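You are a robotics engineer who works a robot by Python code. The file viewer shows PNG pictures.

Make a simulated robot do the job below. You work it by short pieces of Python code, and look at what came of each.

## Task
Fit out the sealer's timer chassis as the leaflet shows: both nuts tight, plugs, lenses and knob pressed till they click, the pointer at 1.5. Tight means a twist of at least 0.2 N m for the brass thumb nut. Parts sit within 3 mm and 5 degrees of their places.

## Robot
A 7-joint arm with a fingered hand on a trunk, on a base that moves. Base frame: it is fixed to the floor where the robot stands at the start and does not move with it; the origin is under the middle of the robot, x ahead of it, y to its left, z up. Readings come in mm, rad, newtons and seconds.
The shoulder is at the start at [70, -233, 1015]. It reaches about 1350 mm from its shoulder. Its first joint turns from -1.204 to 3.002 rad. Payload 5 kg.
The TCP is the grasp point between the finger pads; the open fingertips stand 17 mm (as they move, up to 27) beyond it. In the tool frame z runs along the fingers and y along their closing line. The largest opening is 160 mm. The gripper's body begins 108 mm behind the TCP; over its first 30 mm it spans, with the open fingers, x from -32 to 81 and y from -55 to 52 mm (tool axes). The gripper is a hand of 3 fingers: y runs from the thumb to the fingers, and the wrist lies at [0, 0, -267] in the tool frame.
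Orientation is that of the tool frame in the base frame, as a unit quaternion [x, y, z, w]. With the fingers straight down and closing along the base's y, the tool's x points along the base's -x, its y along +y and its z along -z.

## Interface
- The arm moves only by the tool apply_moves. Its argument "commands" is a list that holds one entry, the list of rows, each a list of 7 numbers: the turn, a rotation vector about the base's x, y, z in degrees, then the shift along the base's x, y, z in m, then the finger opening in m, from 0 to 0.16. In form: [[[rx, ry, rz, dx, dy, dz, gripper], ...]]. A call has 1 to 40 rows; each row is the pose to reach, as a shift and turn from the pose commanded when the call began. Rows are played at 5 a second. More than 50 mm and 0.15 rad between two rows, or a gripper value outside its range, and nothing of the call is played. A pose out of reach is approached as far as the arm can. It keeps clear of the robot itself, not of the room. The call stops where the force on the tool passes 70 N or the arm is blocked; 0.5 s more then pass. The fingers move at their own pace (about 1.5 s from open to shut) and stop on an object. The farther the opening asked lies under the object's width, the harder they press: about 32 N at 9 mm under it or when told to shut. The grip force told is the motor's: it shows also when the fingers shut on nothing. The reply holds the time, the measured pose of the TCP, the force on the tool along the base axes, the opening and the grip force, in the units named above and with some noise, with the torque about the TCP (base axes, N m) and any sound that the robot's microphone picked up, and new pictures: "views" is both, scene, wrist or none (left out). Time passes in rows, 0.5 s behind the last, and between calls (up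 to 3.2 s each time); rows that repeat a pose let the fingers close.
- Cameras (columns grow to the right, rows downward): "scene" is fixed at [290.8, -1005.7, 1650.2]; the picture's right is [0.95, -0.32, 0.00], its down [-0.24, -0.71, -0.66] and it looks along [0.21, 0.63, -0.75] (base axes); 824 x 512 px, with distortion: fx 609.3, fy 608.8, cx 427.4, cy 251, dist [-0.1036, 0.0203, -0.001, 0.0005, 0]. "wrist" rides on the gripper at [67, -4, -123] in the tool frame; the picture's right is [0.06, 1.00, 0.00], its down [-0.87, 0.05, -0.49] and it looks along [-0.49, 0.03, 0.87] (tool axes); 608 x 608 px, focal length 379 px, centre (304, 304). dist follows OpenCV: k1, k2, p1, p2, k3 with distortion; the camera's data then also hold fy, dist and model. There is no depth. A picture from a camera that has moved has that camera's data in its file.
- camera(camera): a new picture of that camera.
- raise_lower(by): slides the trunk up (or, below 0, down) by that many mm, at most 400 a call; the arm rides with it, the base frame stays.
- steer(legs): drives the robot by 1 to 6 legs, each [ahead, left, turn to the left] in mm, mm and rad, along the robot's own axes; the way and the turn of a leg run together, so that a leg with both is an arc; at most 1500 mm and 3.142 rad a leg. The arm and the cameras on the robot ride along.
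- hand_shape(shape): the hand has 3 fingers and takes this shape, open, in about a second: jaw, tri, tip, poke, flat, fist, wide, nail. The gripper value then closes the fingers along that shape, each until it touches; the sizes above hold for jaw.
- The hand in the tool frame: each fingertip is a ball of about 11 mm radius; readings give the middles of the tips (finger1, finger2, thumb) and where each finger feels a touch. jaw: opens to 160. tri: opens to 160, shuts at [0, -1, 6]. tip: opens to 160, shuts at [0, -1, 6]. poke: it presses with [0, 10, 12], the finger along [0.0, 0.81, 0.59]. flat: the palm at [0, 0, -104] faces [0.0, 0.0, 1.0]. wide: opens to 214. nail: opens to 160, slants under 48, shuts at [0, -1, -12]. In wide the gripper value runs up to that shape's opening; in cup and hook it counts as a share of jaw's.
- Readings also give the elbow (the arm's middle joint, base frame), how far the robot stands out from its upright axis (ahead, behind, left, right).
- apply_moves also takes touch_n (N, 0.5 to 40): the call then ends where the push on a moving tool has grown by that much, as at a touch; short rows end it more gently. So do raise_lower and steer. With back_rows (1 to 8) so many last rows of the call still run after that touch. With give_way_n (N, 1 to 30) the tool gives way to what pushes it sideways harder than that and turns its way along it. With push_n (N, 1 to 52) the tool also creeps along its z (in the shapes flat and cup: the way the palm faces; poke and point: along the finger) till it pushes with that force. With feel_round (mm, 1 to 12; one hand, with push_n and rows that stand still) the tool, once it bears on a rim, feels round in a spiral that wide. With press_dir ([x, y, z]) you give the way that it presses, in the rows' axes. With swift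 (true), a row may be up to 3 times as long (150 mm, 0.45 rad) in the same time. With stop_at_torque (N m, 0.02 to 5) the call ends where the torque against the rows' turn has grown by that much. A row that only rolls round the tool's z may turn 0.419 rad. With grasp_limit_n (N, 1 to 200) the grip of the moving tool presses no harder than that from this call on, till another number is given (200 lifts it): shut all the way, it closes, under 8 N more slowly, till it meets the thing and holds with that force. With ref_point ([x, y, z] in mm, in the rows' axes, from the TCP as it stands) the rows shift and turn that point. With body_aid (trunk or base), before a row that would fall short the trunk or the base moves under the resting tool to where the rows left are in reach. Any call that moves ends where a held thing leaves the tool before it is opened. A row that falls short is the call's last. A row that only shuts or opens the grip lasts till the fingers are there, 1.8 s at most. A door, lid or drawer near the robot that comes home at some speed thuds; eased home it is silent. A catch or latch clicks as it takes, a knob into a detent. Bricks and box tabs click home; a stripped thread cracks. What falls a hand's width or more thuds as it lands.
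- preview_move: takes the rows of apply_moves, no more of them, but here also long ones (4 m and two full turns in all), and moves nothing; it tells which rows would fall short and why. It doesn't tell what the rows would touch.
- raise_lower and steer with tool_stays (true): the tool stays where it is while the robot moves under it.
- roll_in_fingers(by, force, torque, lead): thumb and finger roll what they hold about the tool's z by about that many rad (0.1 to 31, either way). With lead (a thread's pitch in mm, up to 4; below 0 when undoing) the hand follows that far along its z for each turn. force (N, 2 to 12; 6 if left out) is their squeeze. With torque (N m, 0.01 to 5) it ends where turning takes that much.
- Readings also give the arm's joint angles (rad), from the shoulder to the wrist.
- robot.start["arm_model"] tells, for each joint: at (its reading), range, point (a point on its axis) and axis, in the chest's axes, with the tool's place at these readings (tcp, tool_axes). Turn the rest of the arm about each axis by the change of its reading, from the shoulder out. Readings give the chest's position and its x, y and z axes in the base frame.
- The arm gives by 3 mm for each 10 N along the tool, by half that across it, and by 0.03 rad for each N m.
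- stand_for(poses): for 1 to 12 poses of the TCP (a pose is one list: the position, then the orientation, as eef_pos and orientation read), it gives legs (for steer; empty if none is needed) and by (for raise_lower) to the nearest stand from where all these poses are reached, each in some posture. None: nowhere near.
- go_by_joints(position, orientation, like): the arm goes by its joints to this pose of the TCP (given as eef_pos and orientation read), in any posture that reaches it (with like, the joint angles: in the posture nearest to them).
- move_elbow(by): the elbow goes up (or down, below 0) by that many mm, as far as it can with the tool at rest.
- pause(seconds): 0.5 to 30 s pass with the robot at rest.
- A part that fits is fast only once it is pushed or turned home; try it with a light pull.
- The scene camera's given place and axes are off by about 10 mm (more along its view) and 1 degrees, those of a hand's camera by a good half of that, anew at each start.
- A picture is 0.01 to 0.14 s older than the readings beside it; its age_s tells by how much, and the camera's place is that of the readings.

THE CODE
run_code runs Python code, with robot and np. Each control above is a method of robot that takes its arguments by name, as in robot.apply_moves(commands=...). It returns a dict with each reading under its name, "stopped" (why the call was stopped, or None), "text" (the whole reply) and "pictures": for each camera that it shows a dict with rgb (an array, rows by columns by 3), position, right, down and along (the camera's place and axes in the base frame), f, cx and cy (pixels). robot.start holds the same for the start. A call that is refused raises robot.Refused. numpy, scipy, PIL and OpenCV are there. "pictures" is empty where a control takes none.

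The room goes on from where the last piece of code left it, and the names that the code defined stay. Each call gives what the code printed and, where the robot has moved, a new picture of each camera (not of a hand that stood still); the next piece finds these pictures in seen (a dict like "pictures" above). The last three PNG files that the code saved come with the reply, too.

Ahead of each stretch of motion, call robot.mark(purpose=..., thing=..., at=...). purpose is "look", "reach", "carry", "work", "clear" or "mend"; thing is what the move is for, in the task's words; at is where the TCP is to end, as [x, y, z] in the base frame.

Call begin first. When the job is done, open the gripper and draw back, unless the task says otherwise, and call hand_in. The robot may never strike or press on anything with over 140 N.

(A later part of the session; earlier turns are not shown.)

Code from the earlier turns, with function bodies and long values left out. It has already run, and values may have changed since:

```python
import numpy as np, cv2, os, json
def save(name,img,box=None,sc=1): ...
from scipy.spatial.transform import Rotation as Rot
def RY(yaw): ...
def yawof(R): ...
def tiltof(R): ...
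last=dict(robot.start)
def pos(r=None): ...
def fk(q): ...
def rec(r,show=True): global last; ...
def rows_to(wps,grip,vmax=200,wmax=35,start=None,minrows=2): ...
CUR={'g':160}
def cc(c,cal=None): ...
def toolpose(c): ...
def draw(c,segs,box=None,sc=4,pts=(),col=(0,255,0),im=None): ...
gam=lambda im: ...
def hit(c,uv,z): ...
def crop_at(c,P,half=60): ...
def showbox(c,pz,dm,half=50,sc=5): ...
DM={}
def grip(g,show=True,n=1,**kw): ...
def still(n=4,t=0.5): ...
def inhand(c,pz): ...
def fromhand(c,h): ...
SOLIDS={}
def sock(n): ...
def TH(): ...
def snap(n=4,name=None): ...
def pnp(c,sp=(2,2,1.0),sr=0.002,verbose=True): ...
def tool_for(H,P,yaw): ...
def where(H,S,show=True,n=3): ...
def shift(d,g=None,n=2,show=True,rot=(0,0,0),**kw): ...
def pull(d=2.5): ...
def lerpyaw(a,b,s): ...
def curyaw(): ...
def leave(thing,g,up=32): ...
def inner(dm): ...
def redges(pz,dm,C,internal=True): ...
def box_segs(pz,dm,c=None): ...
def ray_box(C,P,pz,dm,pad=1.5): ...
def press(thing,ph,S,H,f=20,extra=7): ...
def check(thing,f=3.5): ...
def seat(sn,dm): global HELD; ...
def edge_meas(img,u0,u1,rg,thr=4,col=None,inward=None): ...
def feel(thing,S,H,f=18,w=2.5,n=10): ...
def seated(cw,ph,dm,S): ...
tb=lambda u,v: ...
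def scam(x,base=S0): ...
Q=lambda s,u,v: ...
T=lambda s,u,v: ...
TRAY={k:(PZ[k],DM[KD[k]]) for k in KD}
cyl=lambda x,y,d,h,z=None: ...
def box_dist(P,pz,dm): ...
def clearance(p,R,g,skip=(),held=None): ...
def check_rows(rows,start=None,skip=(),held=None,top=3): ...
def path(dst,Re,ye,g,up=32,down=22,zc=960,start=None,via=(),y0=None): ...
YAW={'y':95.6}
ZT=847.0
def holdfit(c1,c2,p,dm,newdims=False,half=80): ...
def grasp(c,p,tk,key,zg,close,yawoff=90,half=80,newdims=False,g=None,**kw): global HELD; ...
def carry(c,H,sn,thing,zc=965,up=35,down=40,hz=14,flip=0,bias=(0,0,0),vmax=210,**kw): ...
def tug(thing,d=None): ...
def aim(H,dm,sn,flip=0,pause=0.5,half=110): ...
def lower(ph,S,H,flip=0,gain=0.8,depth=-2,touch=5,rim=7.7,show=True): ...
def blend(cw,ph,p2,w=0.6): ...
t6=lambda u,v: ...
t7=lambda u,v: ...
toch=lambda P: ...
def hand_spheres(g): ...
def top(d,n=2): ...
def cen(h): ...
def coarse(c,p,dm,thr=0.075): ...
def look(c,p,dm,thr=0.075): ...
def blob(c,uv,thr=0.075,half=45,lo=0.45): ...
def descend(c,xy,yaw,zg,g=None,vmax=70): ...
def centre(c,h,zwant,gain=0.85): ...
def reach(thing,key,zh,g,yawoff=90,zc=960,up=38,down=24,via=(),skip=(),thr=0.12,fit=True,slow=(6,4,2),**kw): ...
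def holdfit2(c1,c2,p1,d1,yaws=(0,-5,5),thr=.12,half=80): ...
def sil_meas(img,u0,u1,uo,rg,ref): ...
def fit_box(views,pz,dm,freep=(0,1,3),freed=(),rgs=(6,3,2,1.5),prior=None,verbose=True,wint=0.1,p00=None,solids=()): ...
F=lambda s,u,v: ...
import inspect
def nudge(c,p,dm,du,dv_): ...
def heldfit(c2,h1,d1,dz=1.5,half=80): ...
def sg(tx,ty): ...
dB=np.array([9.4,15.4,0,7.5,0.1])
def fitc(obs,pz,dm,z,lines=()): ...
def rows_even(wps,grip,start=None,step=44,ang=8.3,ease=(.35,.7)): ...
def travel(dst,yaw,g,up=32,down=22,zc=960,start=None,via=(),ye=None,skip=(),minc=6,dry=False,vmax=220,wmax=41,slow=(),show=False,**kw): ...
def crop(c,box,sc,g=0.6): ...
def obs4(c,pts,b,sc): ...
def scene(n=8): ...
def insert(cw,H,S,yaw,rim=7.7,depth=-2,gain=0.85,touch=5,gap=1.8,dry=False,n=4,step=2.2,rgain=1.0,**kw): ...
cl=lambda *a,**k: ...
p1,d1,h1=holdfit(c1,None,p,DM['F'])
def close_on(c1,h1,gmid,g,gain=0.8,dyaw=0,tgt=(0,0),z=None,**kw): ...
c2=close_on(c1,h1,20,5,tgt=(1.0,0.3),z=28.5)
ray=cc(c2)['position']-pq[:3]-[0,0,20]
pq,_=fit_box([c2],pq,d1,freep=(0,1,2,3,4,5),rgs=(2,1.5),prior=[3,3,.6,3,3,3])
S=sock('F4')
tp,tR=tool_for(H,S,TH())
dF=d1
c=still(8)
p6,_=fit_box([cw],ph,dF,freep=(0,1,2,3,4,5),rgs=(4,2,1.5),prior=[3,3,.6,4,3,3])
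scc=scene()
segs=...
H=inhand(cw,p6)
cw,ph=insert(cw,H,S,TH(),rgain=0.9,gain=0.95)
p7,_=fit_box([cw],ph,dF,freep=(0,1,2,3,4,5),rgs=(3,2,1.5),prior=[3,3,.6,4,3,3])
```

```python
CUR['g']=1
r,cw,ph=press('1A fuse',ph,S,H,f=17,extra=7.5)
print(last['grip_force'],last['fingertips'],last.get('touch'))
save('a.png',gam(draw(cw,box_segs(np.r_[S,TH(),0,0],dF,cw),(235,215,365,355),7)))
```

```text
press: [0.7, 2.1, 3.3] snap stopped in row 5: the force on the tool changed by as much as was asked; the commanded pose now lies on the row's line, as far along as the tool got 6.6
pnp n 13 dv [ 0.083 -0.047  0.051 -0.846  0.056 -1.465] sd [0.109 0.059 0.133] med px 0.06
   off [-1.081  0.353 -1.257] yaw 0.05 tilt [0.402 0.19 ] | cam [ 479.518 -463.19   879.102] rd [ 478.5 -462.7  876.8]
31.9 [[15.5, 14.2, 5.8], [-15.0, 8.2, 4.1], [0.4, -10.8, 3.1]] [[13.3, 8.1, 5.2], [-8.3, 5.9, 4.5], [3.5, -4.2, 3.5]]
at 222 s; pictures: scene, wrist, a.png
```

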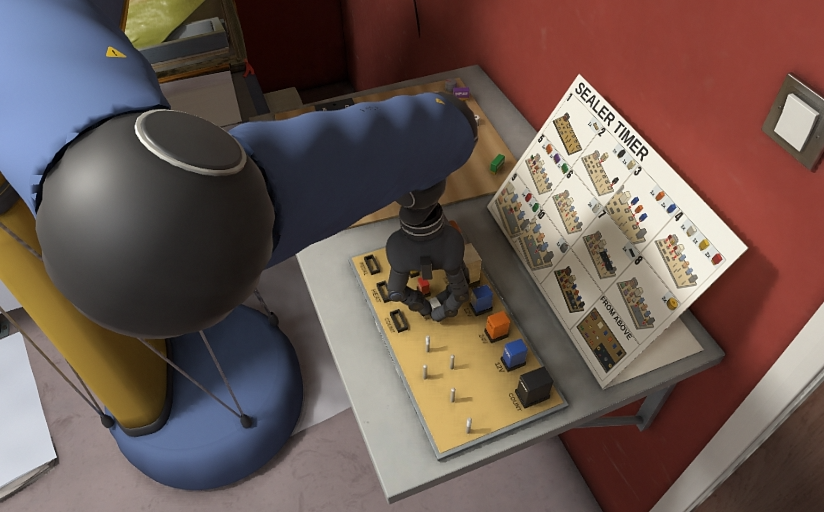

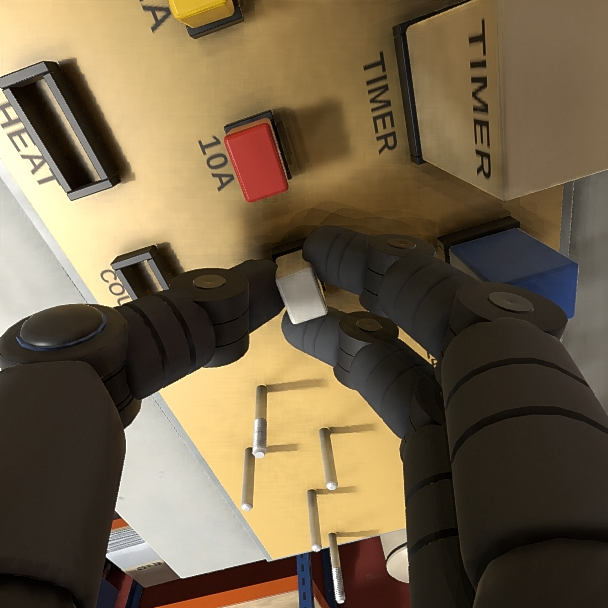

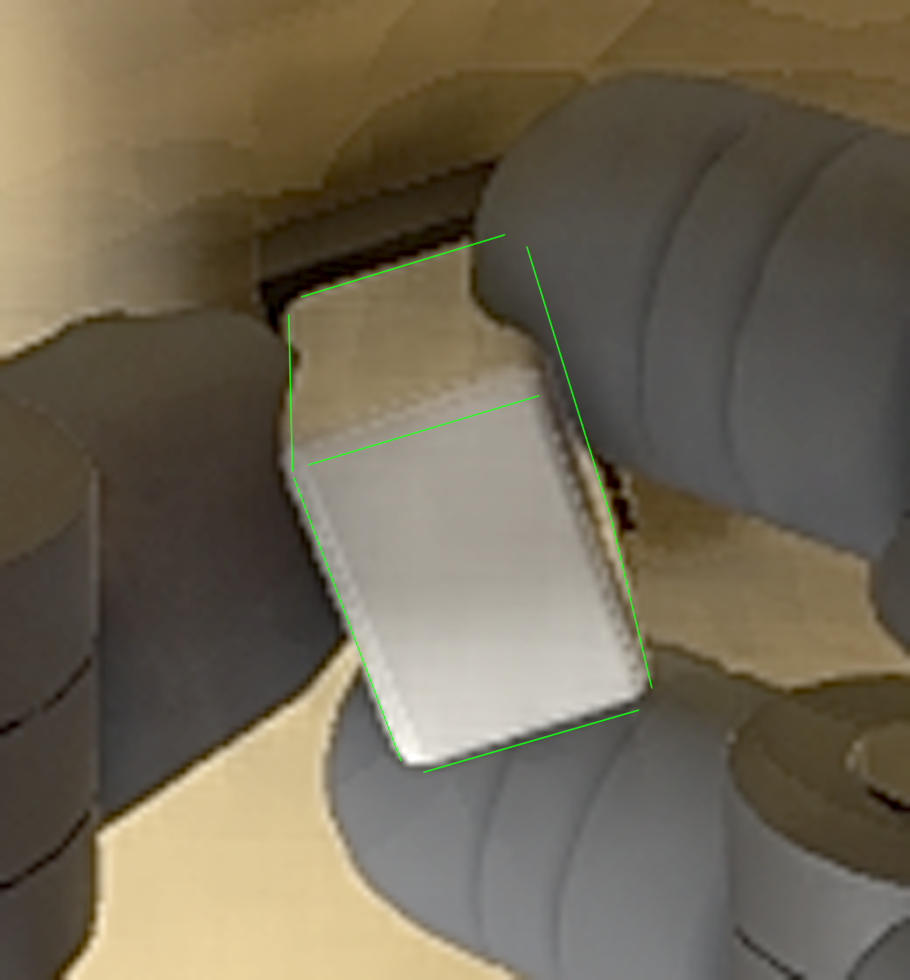

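```python
tug('1A fuse')
seat('F4',DM['F'])
pP=TRAY['PEDAL'][0]
for yw in (pP[3]-90,): print(cl(np.r_[pP[:2],ZT+27],RY(yw),28,skip=('t_PEDAL',)))
leave('1A fuse',20)
c,p=reach('PEDAL plug','PEDAL',ZT+62,28,yawoff=-90,zc=968,up=45,slow=(6,4,3,2),fit=False,minc=3,skip=('c_F4',),via=[(580,-250)])
p[2]=ZT
p,_=fit_box([c],p,DM['P'],rgs=(9,6,3,2,1.5));save('a.png',showbox(c,p,DM['P'],60,6));print(toolpose(c)[0])
```

```text
pull: force [3.25, -0.43, -2.8] [3.0, -1.0, -3.3] dz 0.4 None None
[('leaflet', 26.0), ('wall', 64.6), ('t_sp1', 97.2)]
25 rows [('leaflet', 9.6), ('c_V1', 13.2), ('c_TIMER', 17.1)] every row is in reach
[1.491, 0.473, -1.969, 1.569, -1.131, -0.073, 0.379] 28.5
pose [ 722.1  -162.28  847.    127.58    0.      0.  ] dims  n 25 med 0.37 sd [0.06 0.06 0.27]
[ 721.471 -162.632  911.187]
at 231 s; pictures: scene, wrist, a.png
```

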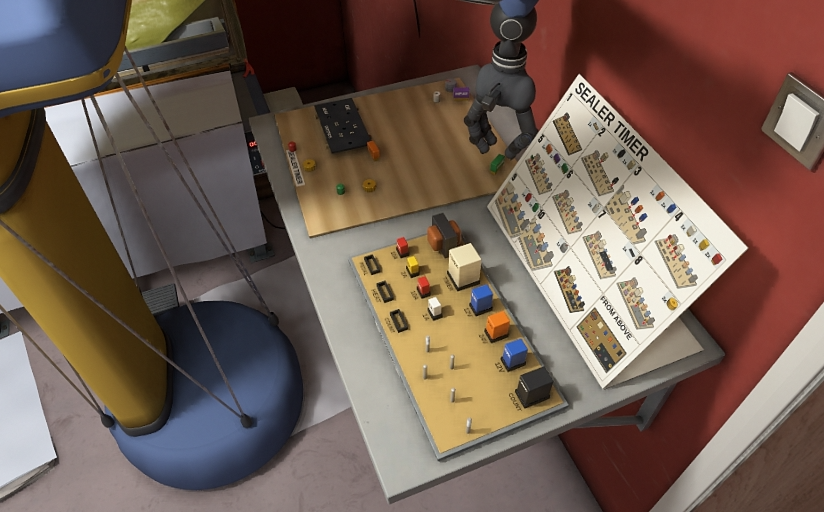

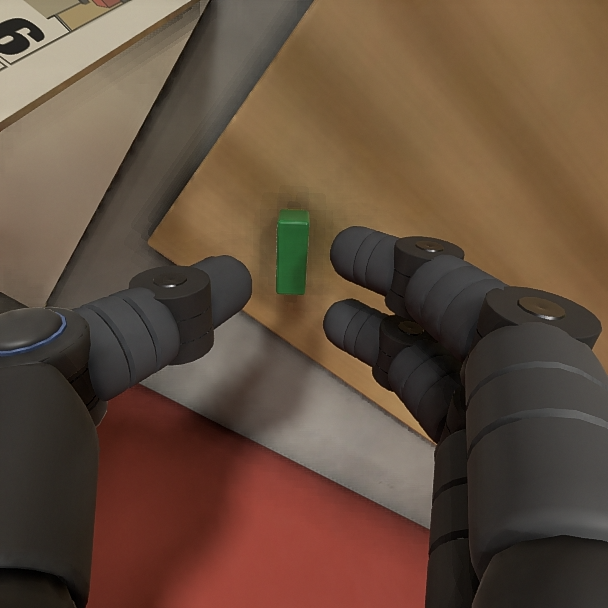

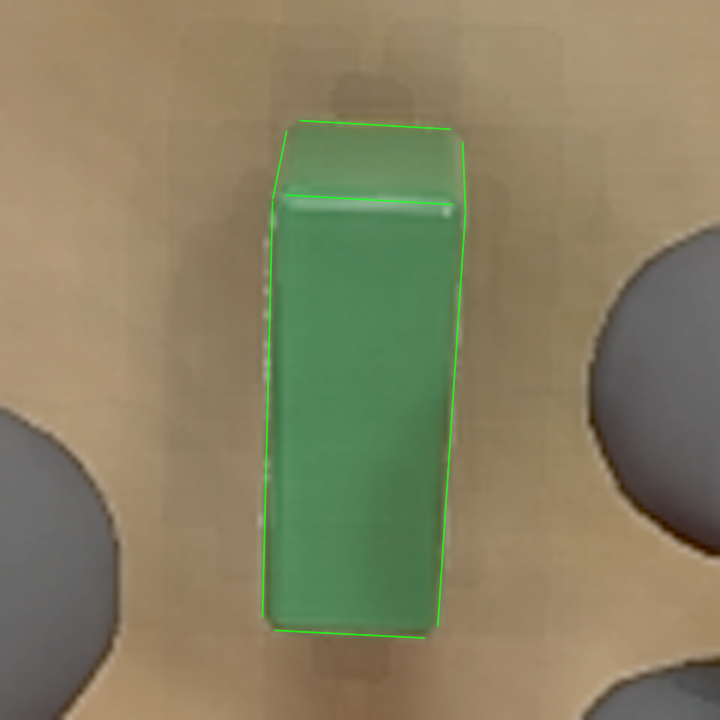

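```python
c1=descend(c,p[:2],p[3]-90,ZT+26.5)
p1,d1,h1=holdfit(c1,None,p,DM['P'],newdims=True);print(h1[0],h1[1].as_euler('xyz',degrees=True),last['fingertips'])
save('a.png',showbox(c1,p1,d1,80,6))
```

```text
pose [ 722.12 -161.86  847.    127.86    0.      0.  ] dims [14.   36.    7.5  27.46  1.   -0.1 ] n 33 med 0.09 sd [0.06 0.05 0.15 0.2  0.04]
[ 0.668  0.019 26.235] [179.74   -0.037  89.849] [[14.7, 24.1, 6.0], [-15.0, 25.4, 6.6], [-0.2, -25.6, 4.6]]
at 232 s; pictures: scene, wrist, a.png
```

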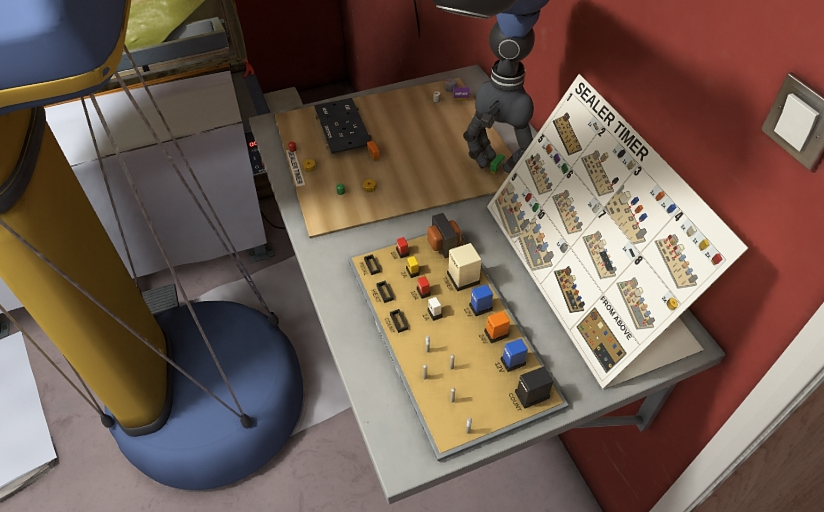

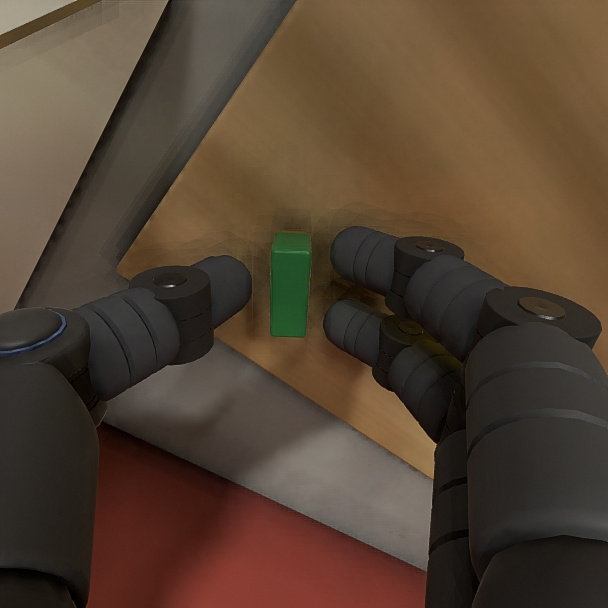

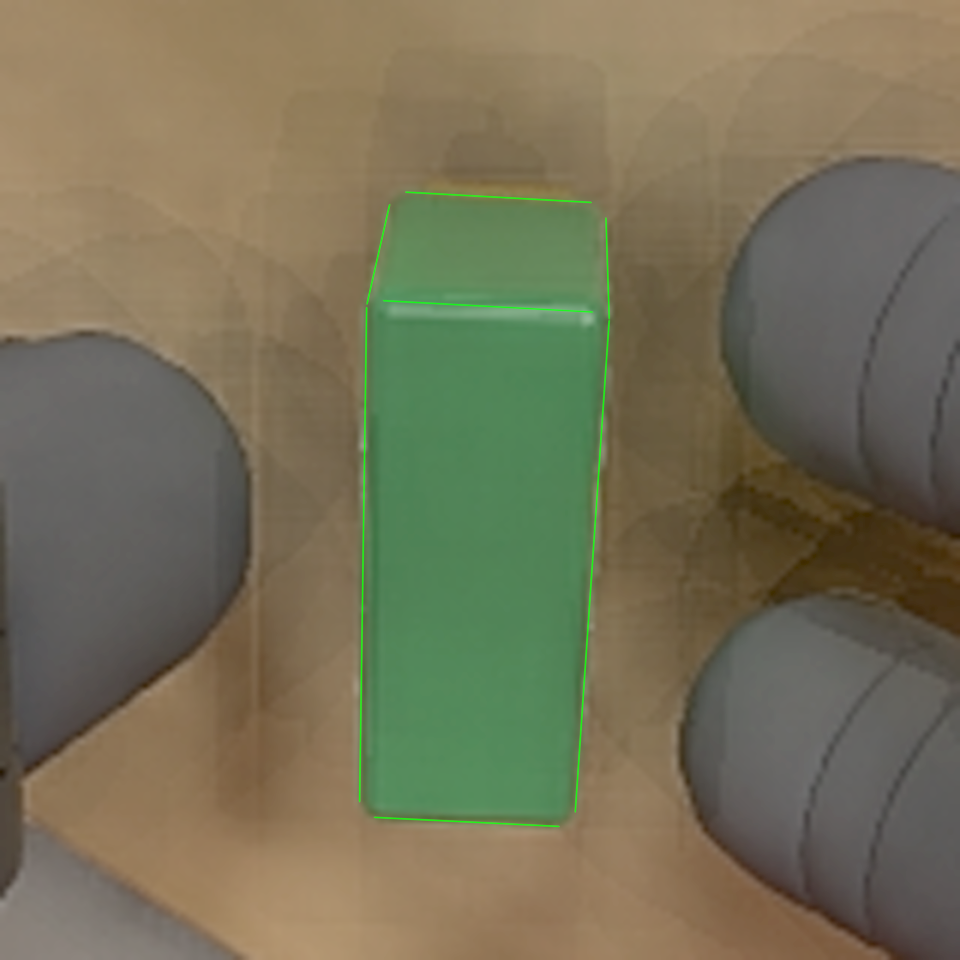

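```python
r=grip(4,n=2,show=False);print(r['grip_width'],r['grip_force'],r['fingertips'])
c2=snap(8);H=heldfit(c2,h1,d1,dz=1.5);dP=d1
S=sock('PEDAL');tp,tR=tool_for(H,S,TH()+180);print(yawof(tR),tiltof(tR),cl(tp,tR,9),cl(tp,tR,22))
```

```text
11.6 26.7 [[15.6, 15.2, 5.9], [-15.0, 14.4, 5.6], [0.7, -15.8, 4.3]]
pose [ 722.06 -162.84  848.2   127.75    1.44    2.14] dims  n 29 med 0.16 sd [0.28 0.25 0.24 0.23 1.04 0.51]
in hand [ 1.29  -0.818 24.96 ] [-178.805   -2.186   89.98 ]
94.11653090364184 [-2.265  1.034] [('c_F1', 13.1), ('c_F2', 27.1), ('c_coil', 42.4)] [('c_F1', 9.3), ('c_F2', 24.7), ('c_coil', 40.4)]
at 234 s; pictures: scene, wrist, b.png
```

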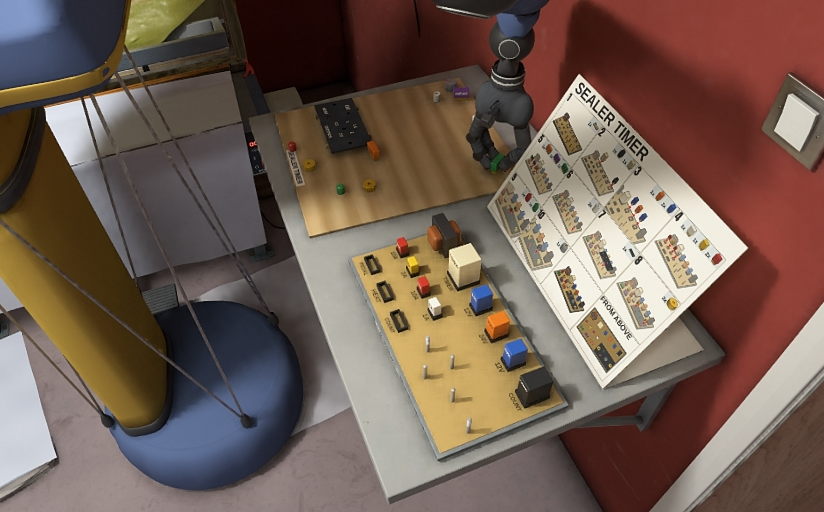

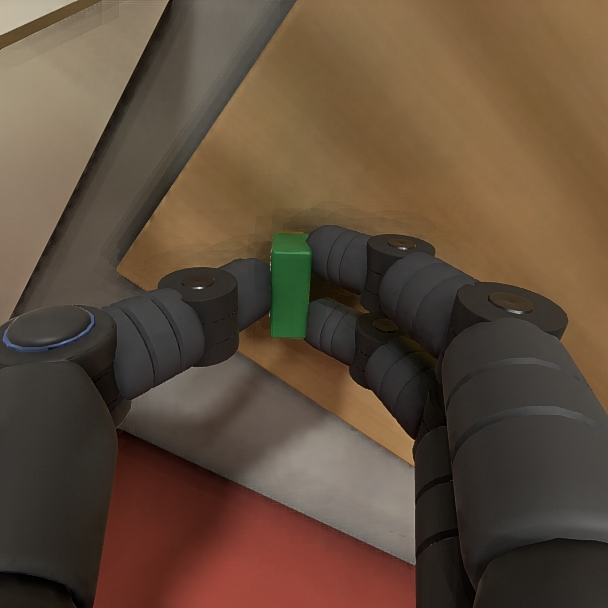

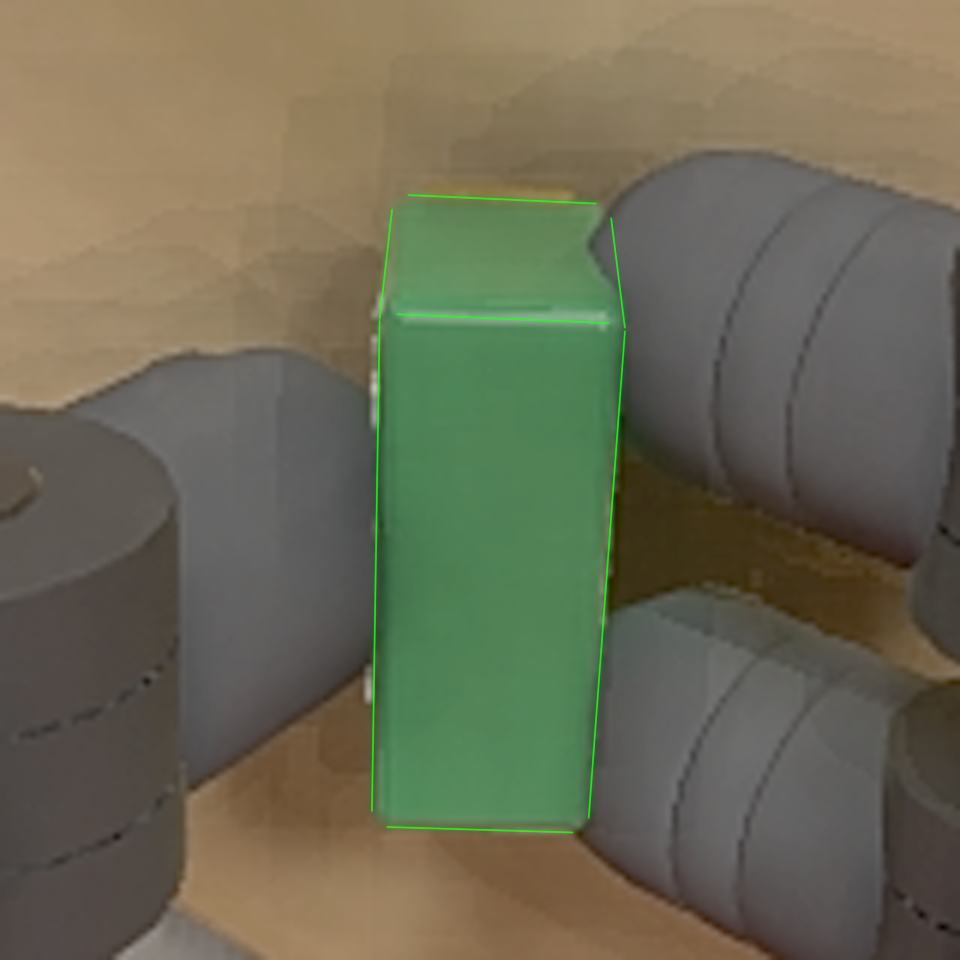

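```python
def refit(cw,H,dm,S,yaw,dB=None,half=75,prior=(2,2,.4,3,1.2,1.5)):
    ph=fromhand(cw,H)
    p6,_=fit_box([cw],ph,dm,freep=(0,1,2,3,4,5),rgs=(3,2,1.5),prior=list(prior),verbose=False)
    print('by grip',(ph[:3]-S).round(2),round((ph[3]-yaw+180)%360-180,2),ph[4:].round(2),'| by picture',(p6[:3]-S).round(2),round((p6[3]-yaw+180)%360-180,2),p6[4:].round(2),last['grip_force'],last['joint angles'])
    save('a.png',gam(draw(cw,box_segs(p6,dm,cw)+(box_segs(p6,dB,cw) if dB is not None else []),crop_at(cw,ph[:3]+[0,0,dm[3]/3],half),6)))
    return ph,p6
HELD=(H,d1[:4]);TRAY.pop('PEDAL');dBP=np.array([9.4,31.4,0,7.5,.1])
r=carry(c2,H,'PEDAL','PEDAL plug',zc=945,up=30,down=40,hz=14,flip=180,slow=(7,5,3,2),minc=8,vmax=190,via=[(560,-225)])
c=still(6);cw,dv=pnp(c);ph,p6=refit(cw,H,dP,S,TH()+180,dBP)
```

```text
18 rows [('leaflet', 18.0), ('c_F1', 24.7), ('c_trafo', 33.0)] every row is in reach
pnp n 13 dv [-0.004 -0.007 -0.029 -0.438 -0.201 -0.809] sd [0.119 0.087 0.211] med px 0.1
by grip [ 0.64  0.56 13.44] 0.16 [-0.22  0.04] | by picture [ 0.6   0.63 13.12] 1.78 [-0.11  0.63] 24.6 [1.461, 0.97, -2.133, 2.178, -1.045, -0.37, -0.588]
at 238 s; pictures: scene, wrist, a.png
```

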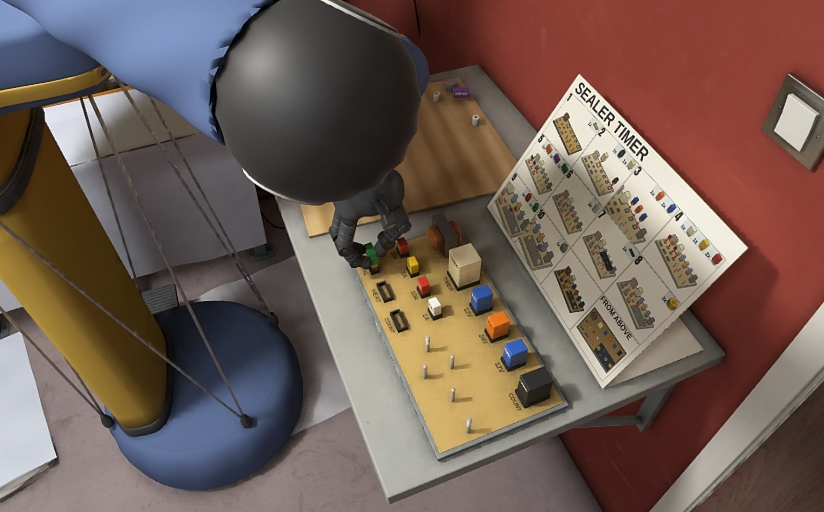

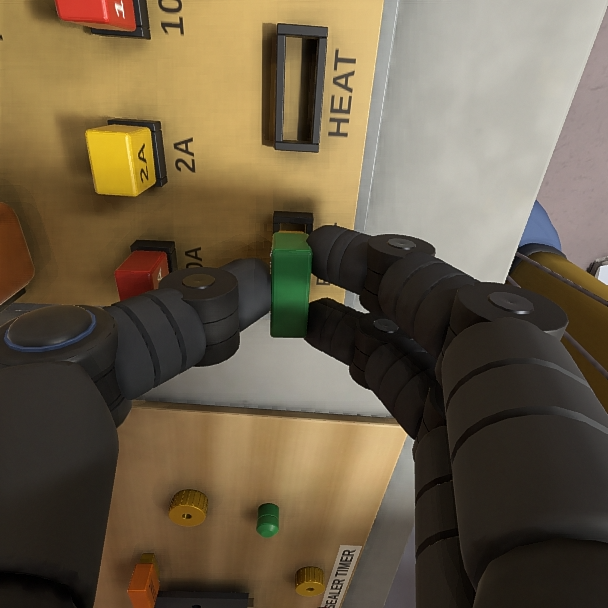

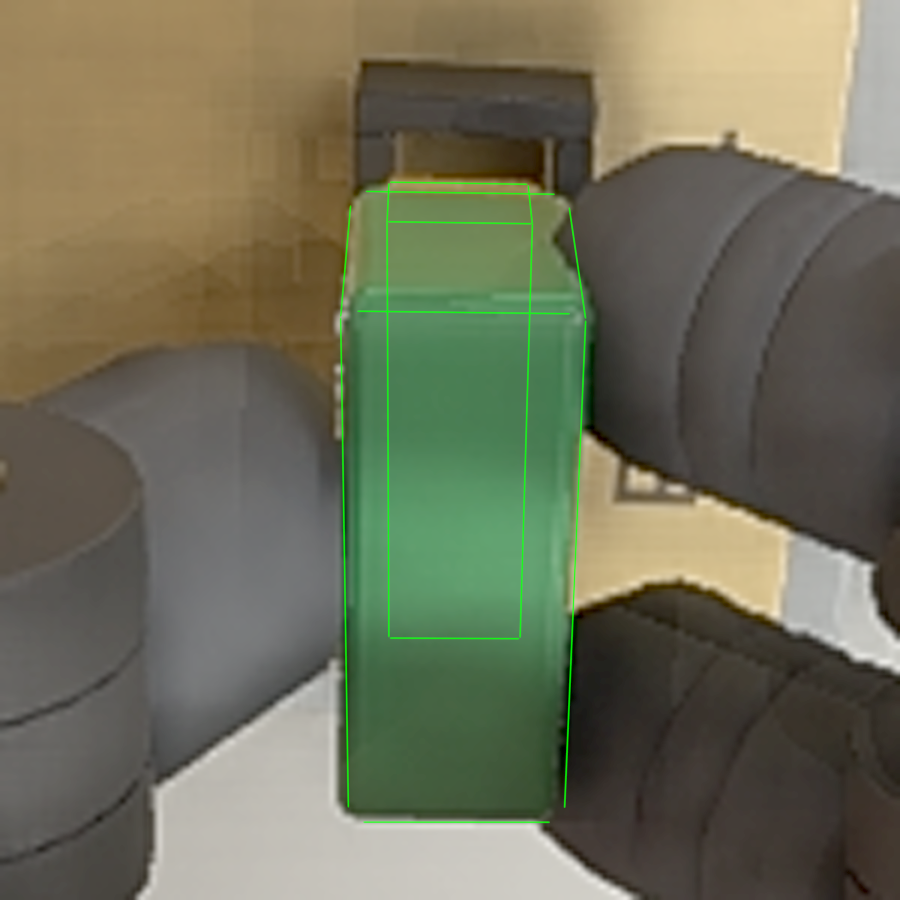

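```python
vPed=cw
cw,ph=insert(cw,H,S,TH()+180,rgain=0.0,gain=0.9,n=3)
if ph[2]-S[2]<6.9 and np.abs(ph[:2]-S[:2]).max()<1.3 and 'heard' not in last:
    r,cw,ph=press('PEDAL plug',ph,S,H,f=19,extra=7.5)
save('a.png',gam(draw(cw,box_segs(np.r_[S,TH(),0,0],dP,cw),(225,205,365,355),6)))
```

```text
turn [-0.  0. -0.] shift [-0.6 -0.4 -3.9] [('c_F1', 13.8), ('c_F2', 27.4), ('c_coil', 42.4)]
insert: [-0.3, 2.0, -0.3] [0.06, 0.04, 0.0] None stopped in row 8:  11.3
pnp n 13 dv [ 0.01   0.002  0.034  0.461  1.433 -2.015] sd [0.107 0.07  0.211] med px 0.11
   off [-0.128 -0.214  5.658] yaw -179.83 tilt [-0.337  0.063] | cam [ 413.335 -332.579  885.392] rd [ 414.  -330.6  883.1]
press: [0.3, 2.8, 2.3] snap stopped in row 5: the force on the tool changed by as much as was asked; the commanded pose now lies on the row's line, as far along as the tool got 11.3
pnp n 11 dv [-0.01   0.002 -0.017 -1.022  1.155 -0.695] sd [0.107 0.065 0.209] med px 0.11
   off [-0.043  0.353 -0.574] yaw -179.82 tilt [-0.108  0.066] | cam [ 414.896 -331.635  877.836] rd [ 415.5 -331.   876.8]
at 242 s; pictures: scene, wrist, a.png
```

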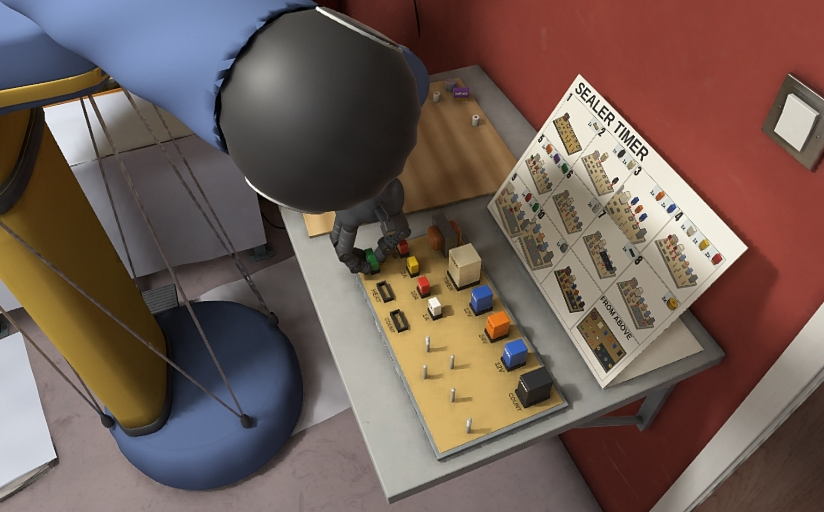

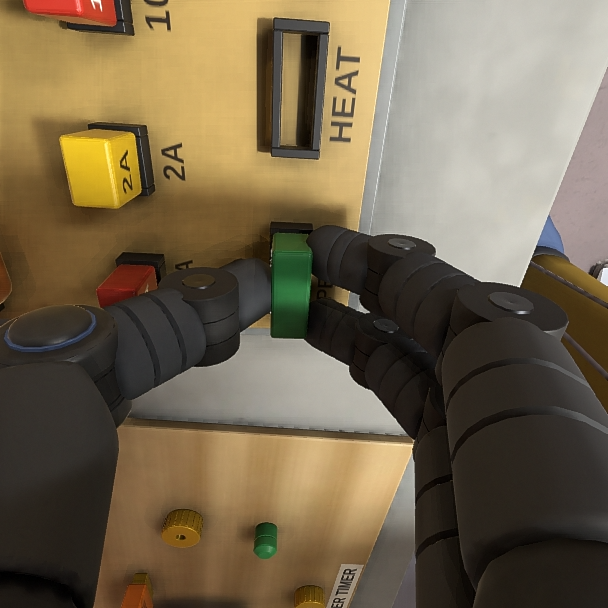

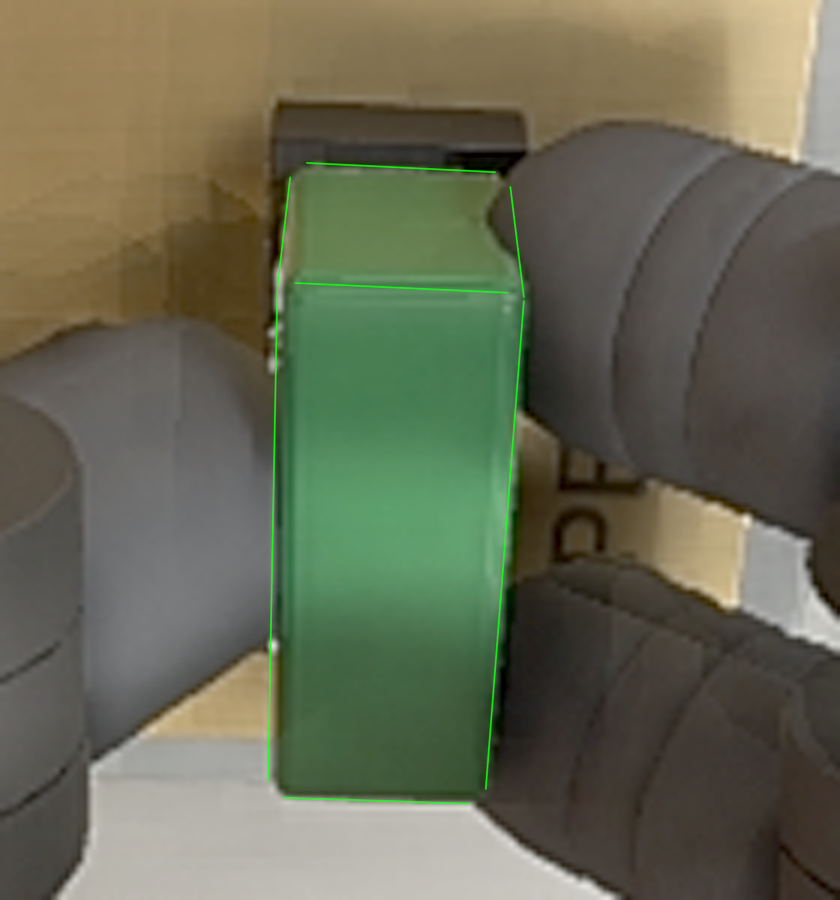

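```python
tug('PEDAL plug')
seat('PEDAL',DM['P'])
TRAY['knob']=(np.array([734.5,142.5,ZT,0,0,0.]),TRAY['knob'][1])
p=TRAY['HEAT'][0]
for yw in (p[3]-90,p[3]+90):
    for g in (22,26): print(yw,g,cl(np.r_[p[:2],ZT+26.5],RY(yw),g,skip=('t_HEAT',)))
p=TRAY['PC'][0]
for yw in (p[3]-270,p[3]-90):
    for g in (22,26): print(yw,g,cl(np.r_[p[:2],ZT+26.5],RY(yw),g,skip=('t_PC',)))
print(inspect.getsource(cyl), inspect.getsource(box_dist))
scc=scene();segs=[]
for k in('HEAT','knob','sp1','sp2'): segs+=box_segs(*TRAY[k],scc)
save('b.png',gam(draw(scc,segs,(420,70,500,135),13)))
```

```text
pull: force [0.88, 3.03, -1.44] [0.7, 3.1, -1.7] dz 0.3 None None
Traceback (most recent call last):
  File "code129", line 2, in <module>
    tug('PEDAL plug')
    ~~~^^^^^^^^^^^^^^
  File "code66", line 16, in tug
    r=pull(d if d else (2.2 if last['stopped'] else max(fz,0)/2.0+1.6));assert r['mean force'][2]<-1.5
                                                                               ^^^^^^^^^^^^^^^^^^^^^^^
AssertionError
at 243 s; pictures: scene, wrist
```

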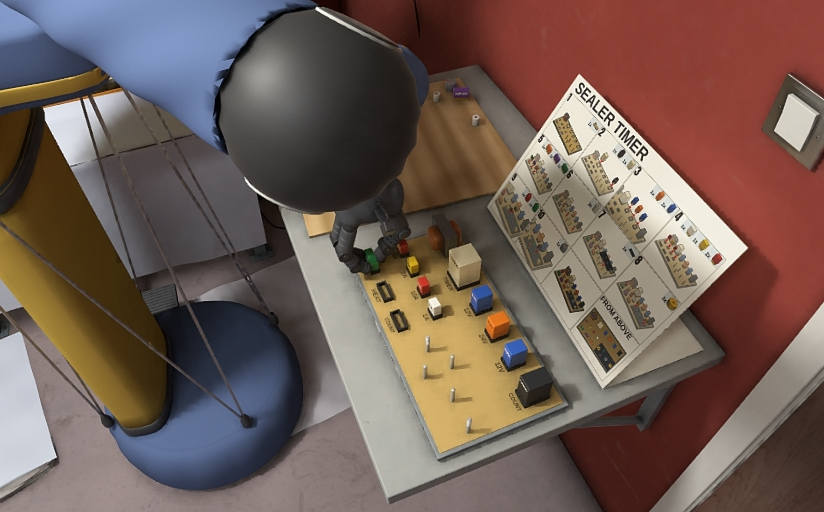

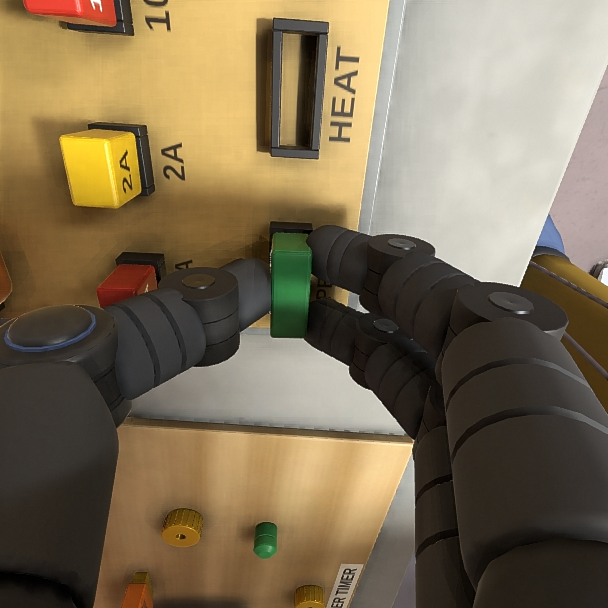

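```python
def tug(thing,d=None):
    robot.mark(purpose='work',thing='light pull on the '+thing,at=[float(v) for v in pos()+[0,0,1]])
    fz=last['contact_force'][2]
    r=pull(d if d else max(fz,0)/2.3+2.0);assert r['mean force'][2]<-1.2
seat('PEDAL',DM['P'])
TRAY['knob']=(np.array([734.5,142.5,ZT,0,0,0.]),TRAY['knob'][1])
p=TRAY['HEAT'][0]
for yw in (p[3]-90,p[3]+90):
    for g in (22,26): print(yw,g,cl(np.r_[p[:2],ZT+26.5],RY(yw),g,skip=('t_HEAT',)))
p=TRAY['PC'][0]
for yw in (p[3]-270,p[3]-90):
    for g in (22,26): print(yw,g,cl(np.r_[p[:2],ZT+26.5],RY(yw),g,skip=('t_PC',)))
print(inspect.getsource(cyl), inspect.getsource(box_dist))
scc=scene();segs=[]
for k in('HEAT','knob','sp1','sp2'): segs+=box_segs(*TRAY[k],scc)
save('b.png',gam(draw(scc,segs,(420,70,500,135),13)))
```

```text
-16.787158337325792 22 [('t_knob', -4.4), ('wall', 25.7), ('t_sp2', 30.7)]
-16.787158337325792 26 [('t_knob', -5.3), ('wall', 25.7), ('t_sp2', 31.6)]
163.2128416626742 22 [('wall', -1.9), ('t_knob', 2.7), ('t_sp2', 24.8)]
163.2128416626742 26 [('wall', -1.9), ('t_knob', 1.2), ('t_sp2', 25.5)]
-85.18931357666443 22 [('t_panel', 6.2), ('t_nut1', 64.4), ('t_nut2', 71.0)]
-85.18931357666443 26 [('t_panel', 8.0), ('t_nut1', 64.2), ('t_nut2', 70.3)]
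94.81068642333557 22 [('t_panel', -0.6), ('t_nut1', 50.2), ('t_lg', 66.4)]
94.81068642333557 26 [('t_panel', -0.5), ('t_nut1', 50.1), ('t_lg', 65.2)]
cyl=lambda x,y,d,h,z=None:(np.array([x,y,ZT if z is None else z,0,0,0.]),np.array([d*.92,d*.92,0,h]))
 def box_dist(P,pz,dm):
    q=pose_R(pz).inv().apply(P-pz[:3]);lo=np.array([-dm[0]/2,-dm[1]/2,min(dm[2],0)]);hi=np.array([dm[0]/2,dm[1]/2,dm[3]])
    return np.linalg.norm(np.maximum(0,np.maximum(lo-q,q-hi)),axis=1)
at 243 s; pictures: b.png
```

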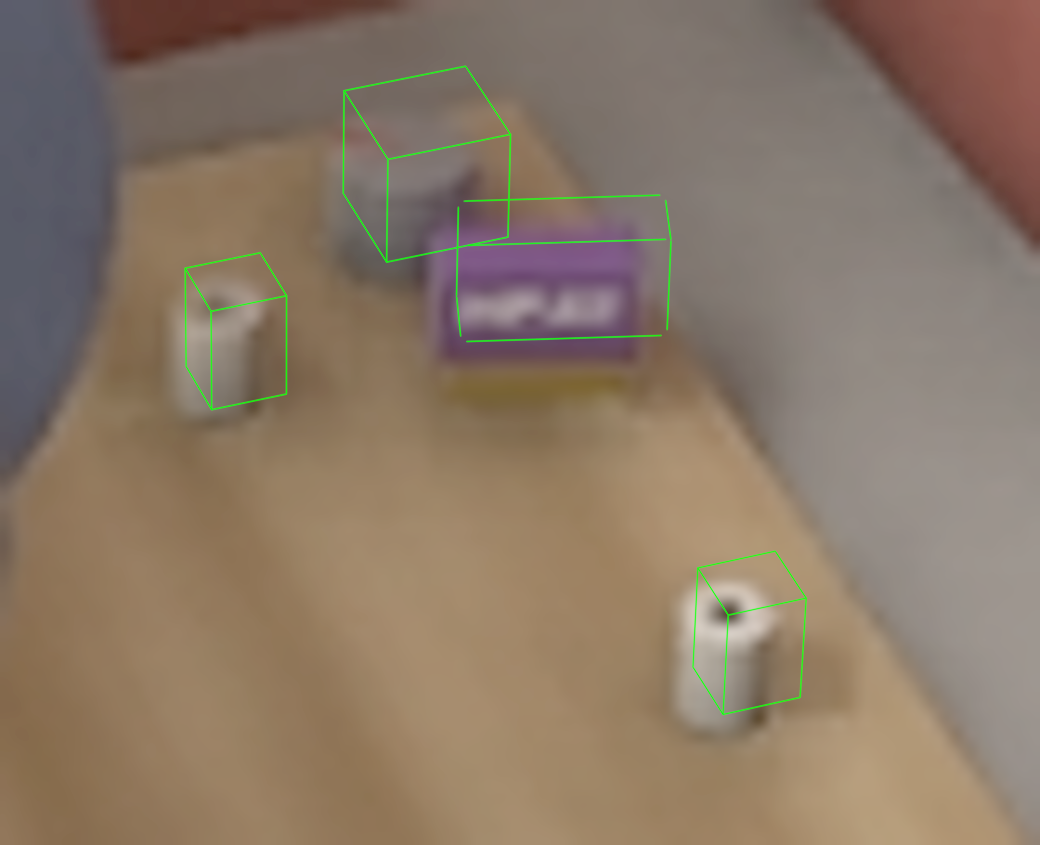

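```python
ROUND={'knob':24,'sp1':15,'sp2':15,'nut1':24,'nut2':24,'lg':15,'lr':15}
_box_dist=box_dist if '_box_dist' not in globals() else _box_dist
def box_dist(P,pz,dm):
    if len(dm)==4 and dm[0]==dm[1]:
        q=P-pz[:3];return np.hypot(np.maximum(0,np.hypot(q[:,0],q[:,1])-dm[0]/.92/2),np.maximum(0,np.maximum(-q[:,2],q[:,2]-dm[3])))
    return _box_dist(P,pz,dm)
def lean(yaw,ay=0,ax=0): return RY(yaw)*Rot.from_euler('y',ay,degrees=True)*Rot.from_euler('x',ax,degrees=True)
p=TRAY['HEAT'][0]
for ay in (0,8,-8):
    R=lean(p[3]+90,ay);print(ay,R.apply([0,0,-1]).round(2),cl(np.r_[p[:2],ZT+27],R,24,skip=('t_HEAT',)))
print(cl(np.r_[p[:2],ZT+27],RY(p[3]-90),22,skip=('t_HEAT',)))
```

```text
0 [0. 0. 1.] [('wall', -1.9), ('t_knob', 4.7), ('t_sp2', 27.4)]
8 [-0.13  0.04  0.99] [('t_knob', 4.7), ('wall', 16.4), ('t_sp2', 28.3)]
-8 [ 0.13 -0.04  0.99] [('wall', -18.8), ('t_knob', 4.7), ('t_sp2', 26.9)]
[('t_knob', -4.4), ('wall', 25.7), ('t_sp2', 31.4)]
at 243 s; pictures: none, as the robot has not moved
```

```python
leave('PEDAL plug',24)
p=TRAY['HEAT'][0].copy();R=lean(p[3]+90,10)
robot.mark(purpose='reach',thing='HEAT plug',at=[float(p[0]),float(p[1]),ZT+27.])
r=travel((p[0]-2,p[1]-2,ZT+62),R,24,up=35,down=28,zc=950,ye=p[3]+90,slow=(6,4,3,2),minc=3,skip=('c_PEDAL',),vmax=200)
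print(r['stopped'],r.get('heard'))
c=still(6);p,_=fit_box([c],p,DM['P'],rgs=(9,6,3,2,1.5));save('a.png',showbox(c,p,DM['P'],120,4));print(toolpose(c)[0],last['joint angles'])
```

```text
22 rows [('c_F1', 13.1), ('t_HEAT', 20.9), ('wall', 23.3)] every row is in reach
None None
pose [738.5   94.06 847.    73.44   0.     0.  ] dims  n 19 med 0.38 sd [0.11 0.06 0.29]
[740.843  92.817 908.935] [1.545, 0.028, -2.084, 1.435, -1.07, -0.138, -1.48]
at 249 s; pictures: scene, wrist, a.png
```

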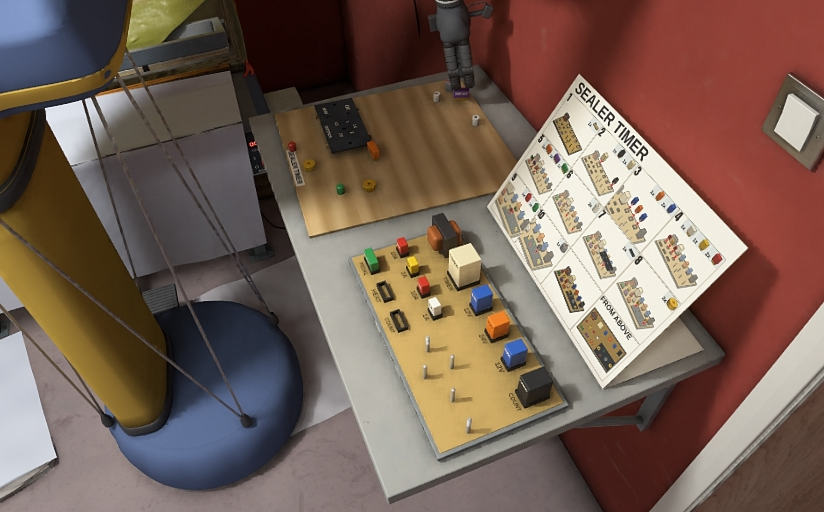

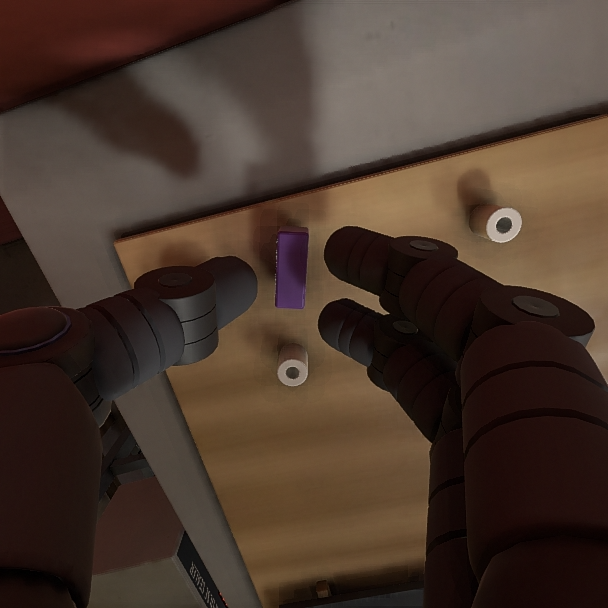

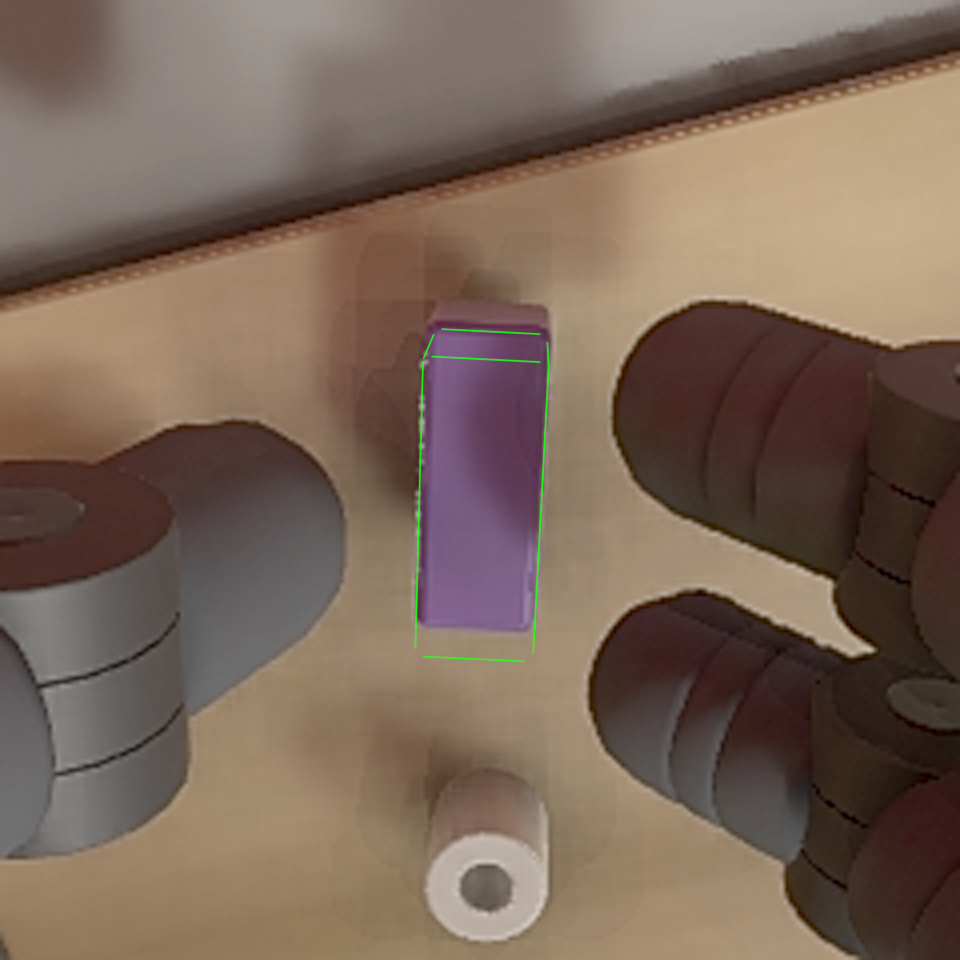

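```python
p=nudge(c,p,DM['P'],0,-7);p,_=fit_box([c],p,DM['P'],rgs=(3,2,1.5));save('a.png',showbox(c,p,DM['P'],120,4));cH=c
print('wall/table',hit(c,(0,113),842),hit(c,(280,3),842))
print('sp',hit(c,(292.5,372.5),ZT+20),hit(c,(504,224),ZT+20))
print(cl(np.r_[p[:2],ZT+27],lean(p[3]+90,10),24,skip=('t_HEAT',)))
```

```text
pose [741.91  93.02 847.    73.43   0.     0.  ] dims  n 27 med 0.11 sd [0.06 0.04 0.22]
wall/table [842.154 211.495 842.   ] [852.719  70.752 842.   ]
sp [687.604 106.201 867.   ] [738.779  -6.175 867.   ]
[('t_knob', 5.4), ('wall', 21.3), ('t_sp2', 29.2)]
at 249 s; pictures: a.png
```

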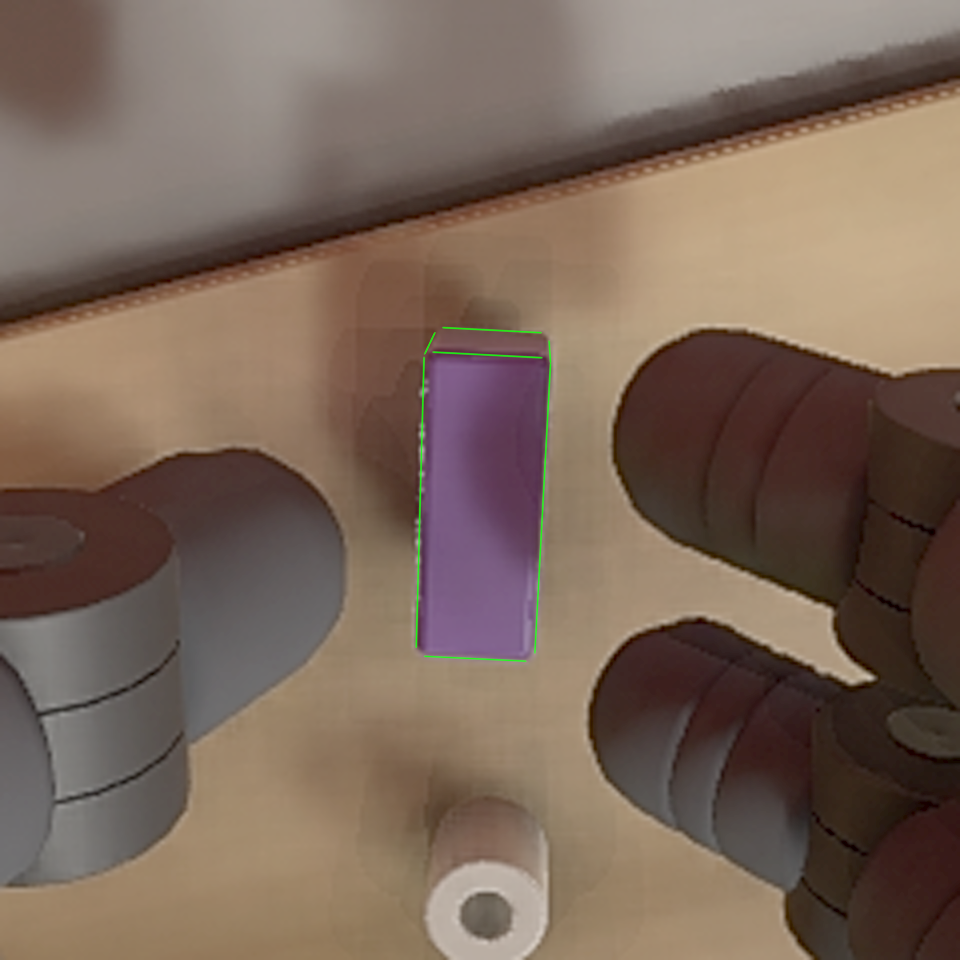

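```python
def descend(c,xy,yaw,zg,g=None,vmax=70,R=None):
    Rg=RY(yaw) if R is None else R;st=toolpose(c);mid=(st[0][2]+zg)/2;YAW['y']=yaw
    rows=rows_to([((xy[0],xy[1],max(mid,st[0][2]-15)),Rg),((xy[0],xy[1],zg+3),Rg)],CUR['g'] if g is None else g,vmax,start=st)
    rw=list(rows[-1]);rw[5]-=0.003;rows+=[rw,rw]
    r=robot.apply_moves(commands=[rows]);CUR['g']=rw[6]*1000;rec(r,False)
    assert not r['stopped'] and 'touch' not in r,r['text']
    return snap()
R=lean(p[3]+90,10)
c1=descend(c,p[:2]+R.apply([-1,0,0])[:2],p[3]+90,ZT+26.5,R=R)
p1,d1,h1=holdfit(c1,None,p,DM['P']);print(h1[0],h1[1].as_euler('xyz',degrees=True),last['fingertips'],inhand(c1,p1+[0,0,20,0,0,0])[0])
save('a.png',showbox(c1,p1,d1,130,4))
```

```text
pose [742.25  93.5  847.    73.29   0.     0.  ] dims [14.   36.    7.5  27.46  1.    0.02] n 26 med 0.19 sd [0.05 0.04 0.24 0.03]
[-3.131  0.277 28.178] [-170.117    0.178  -89.779] [[14.7, 22.3, 6.1], [-14.7, 22.2, 5.7], [0.4, -23.6, 3.1]] [0.302 0.352 8.475]
at 251 s; pictures: scene, wrist, a.png
```

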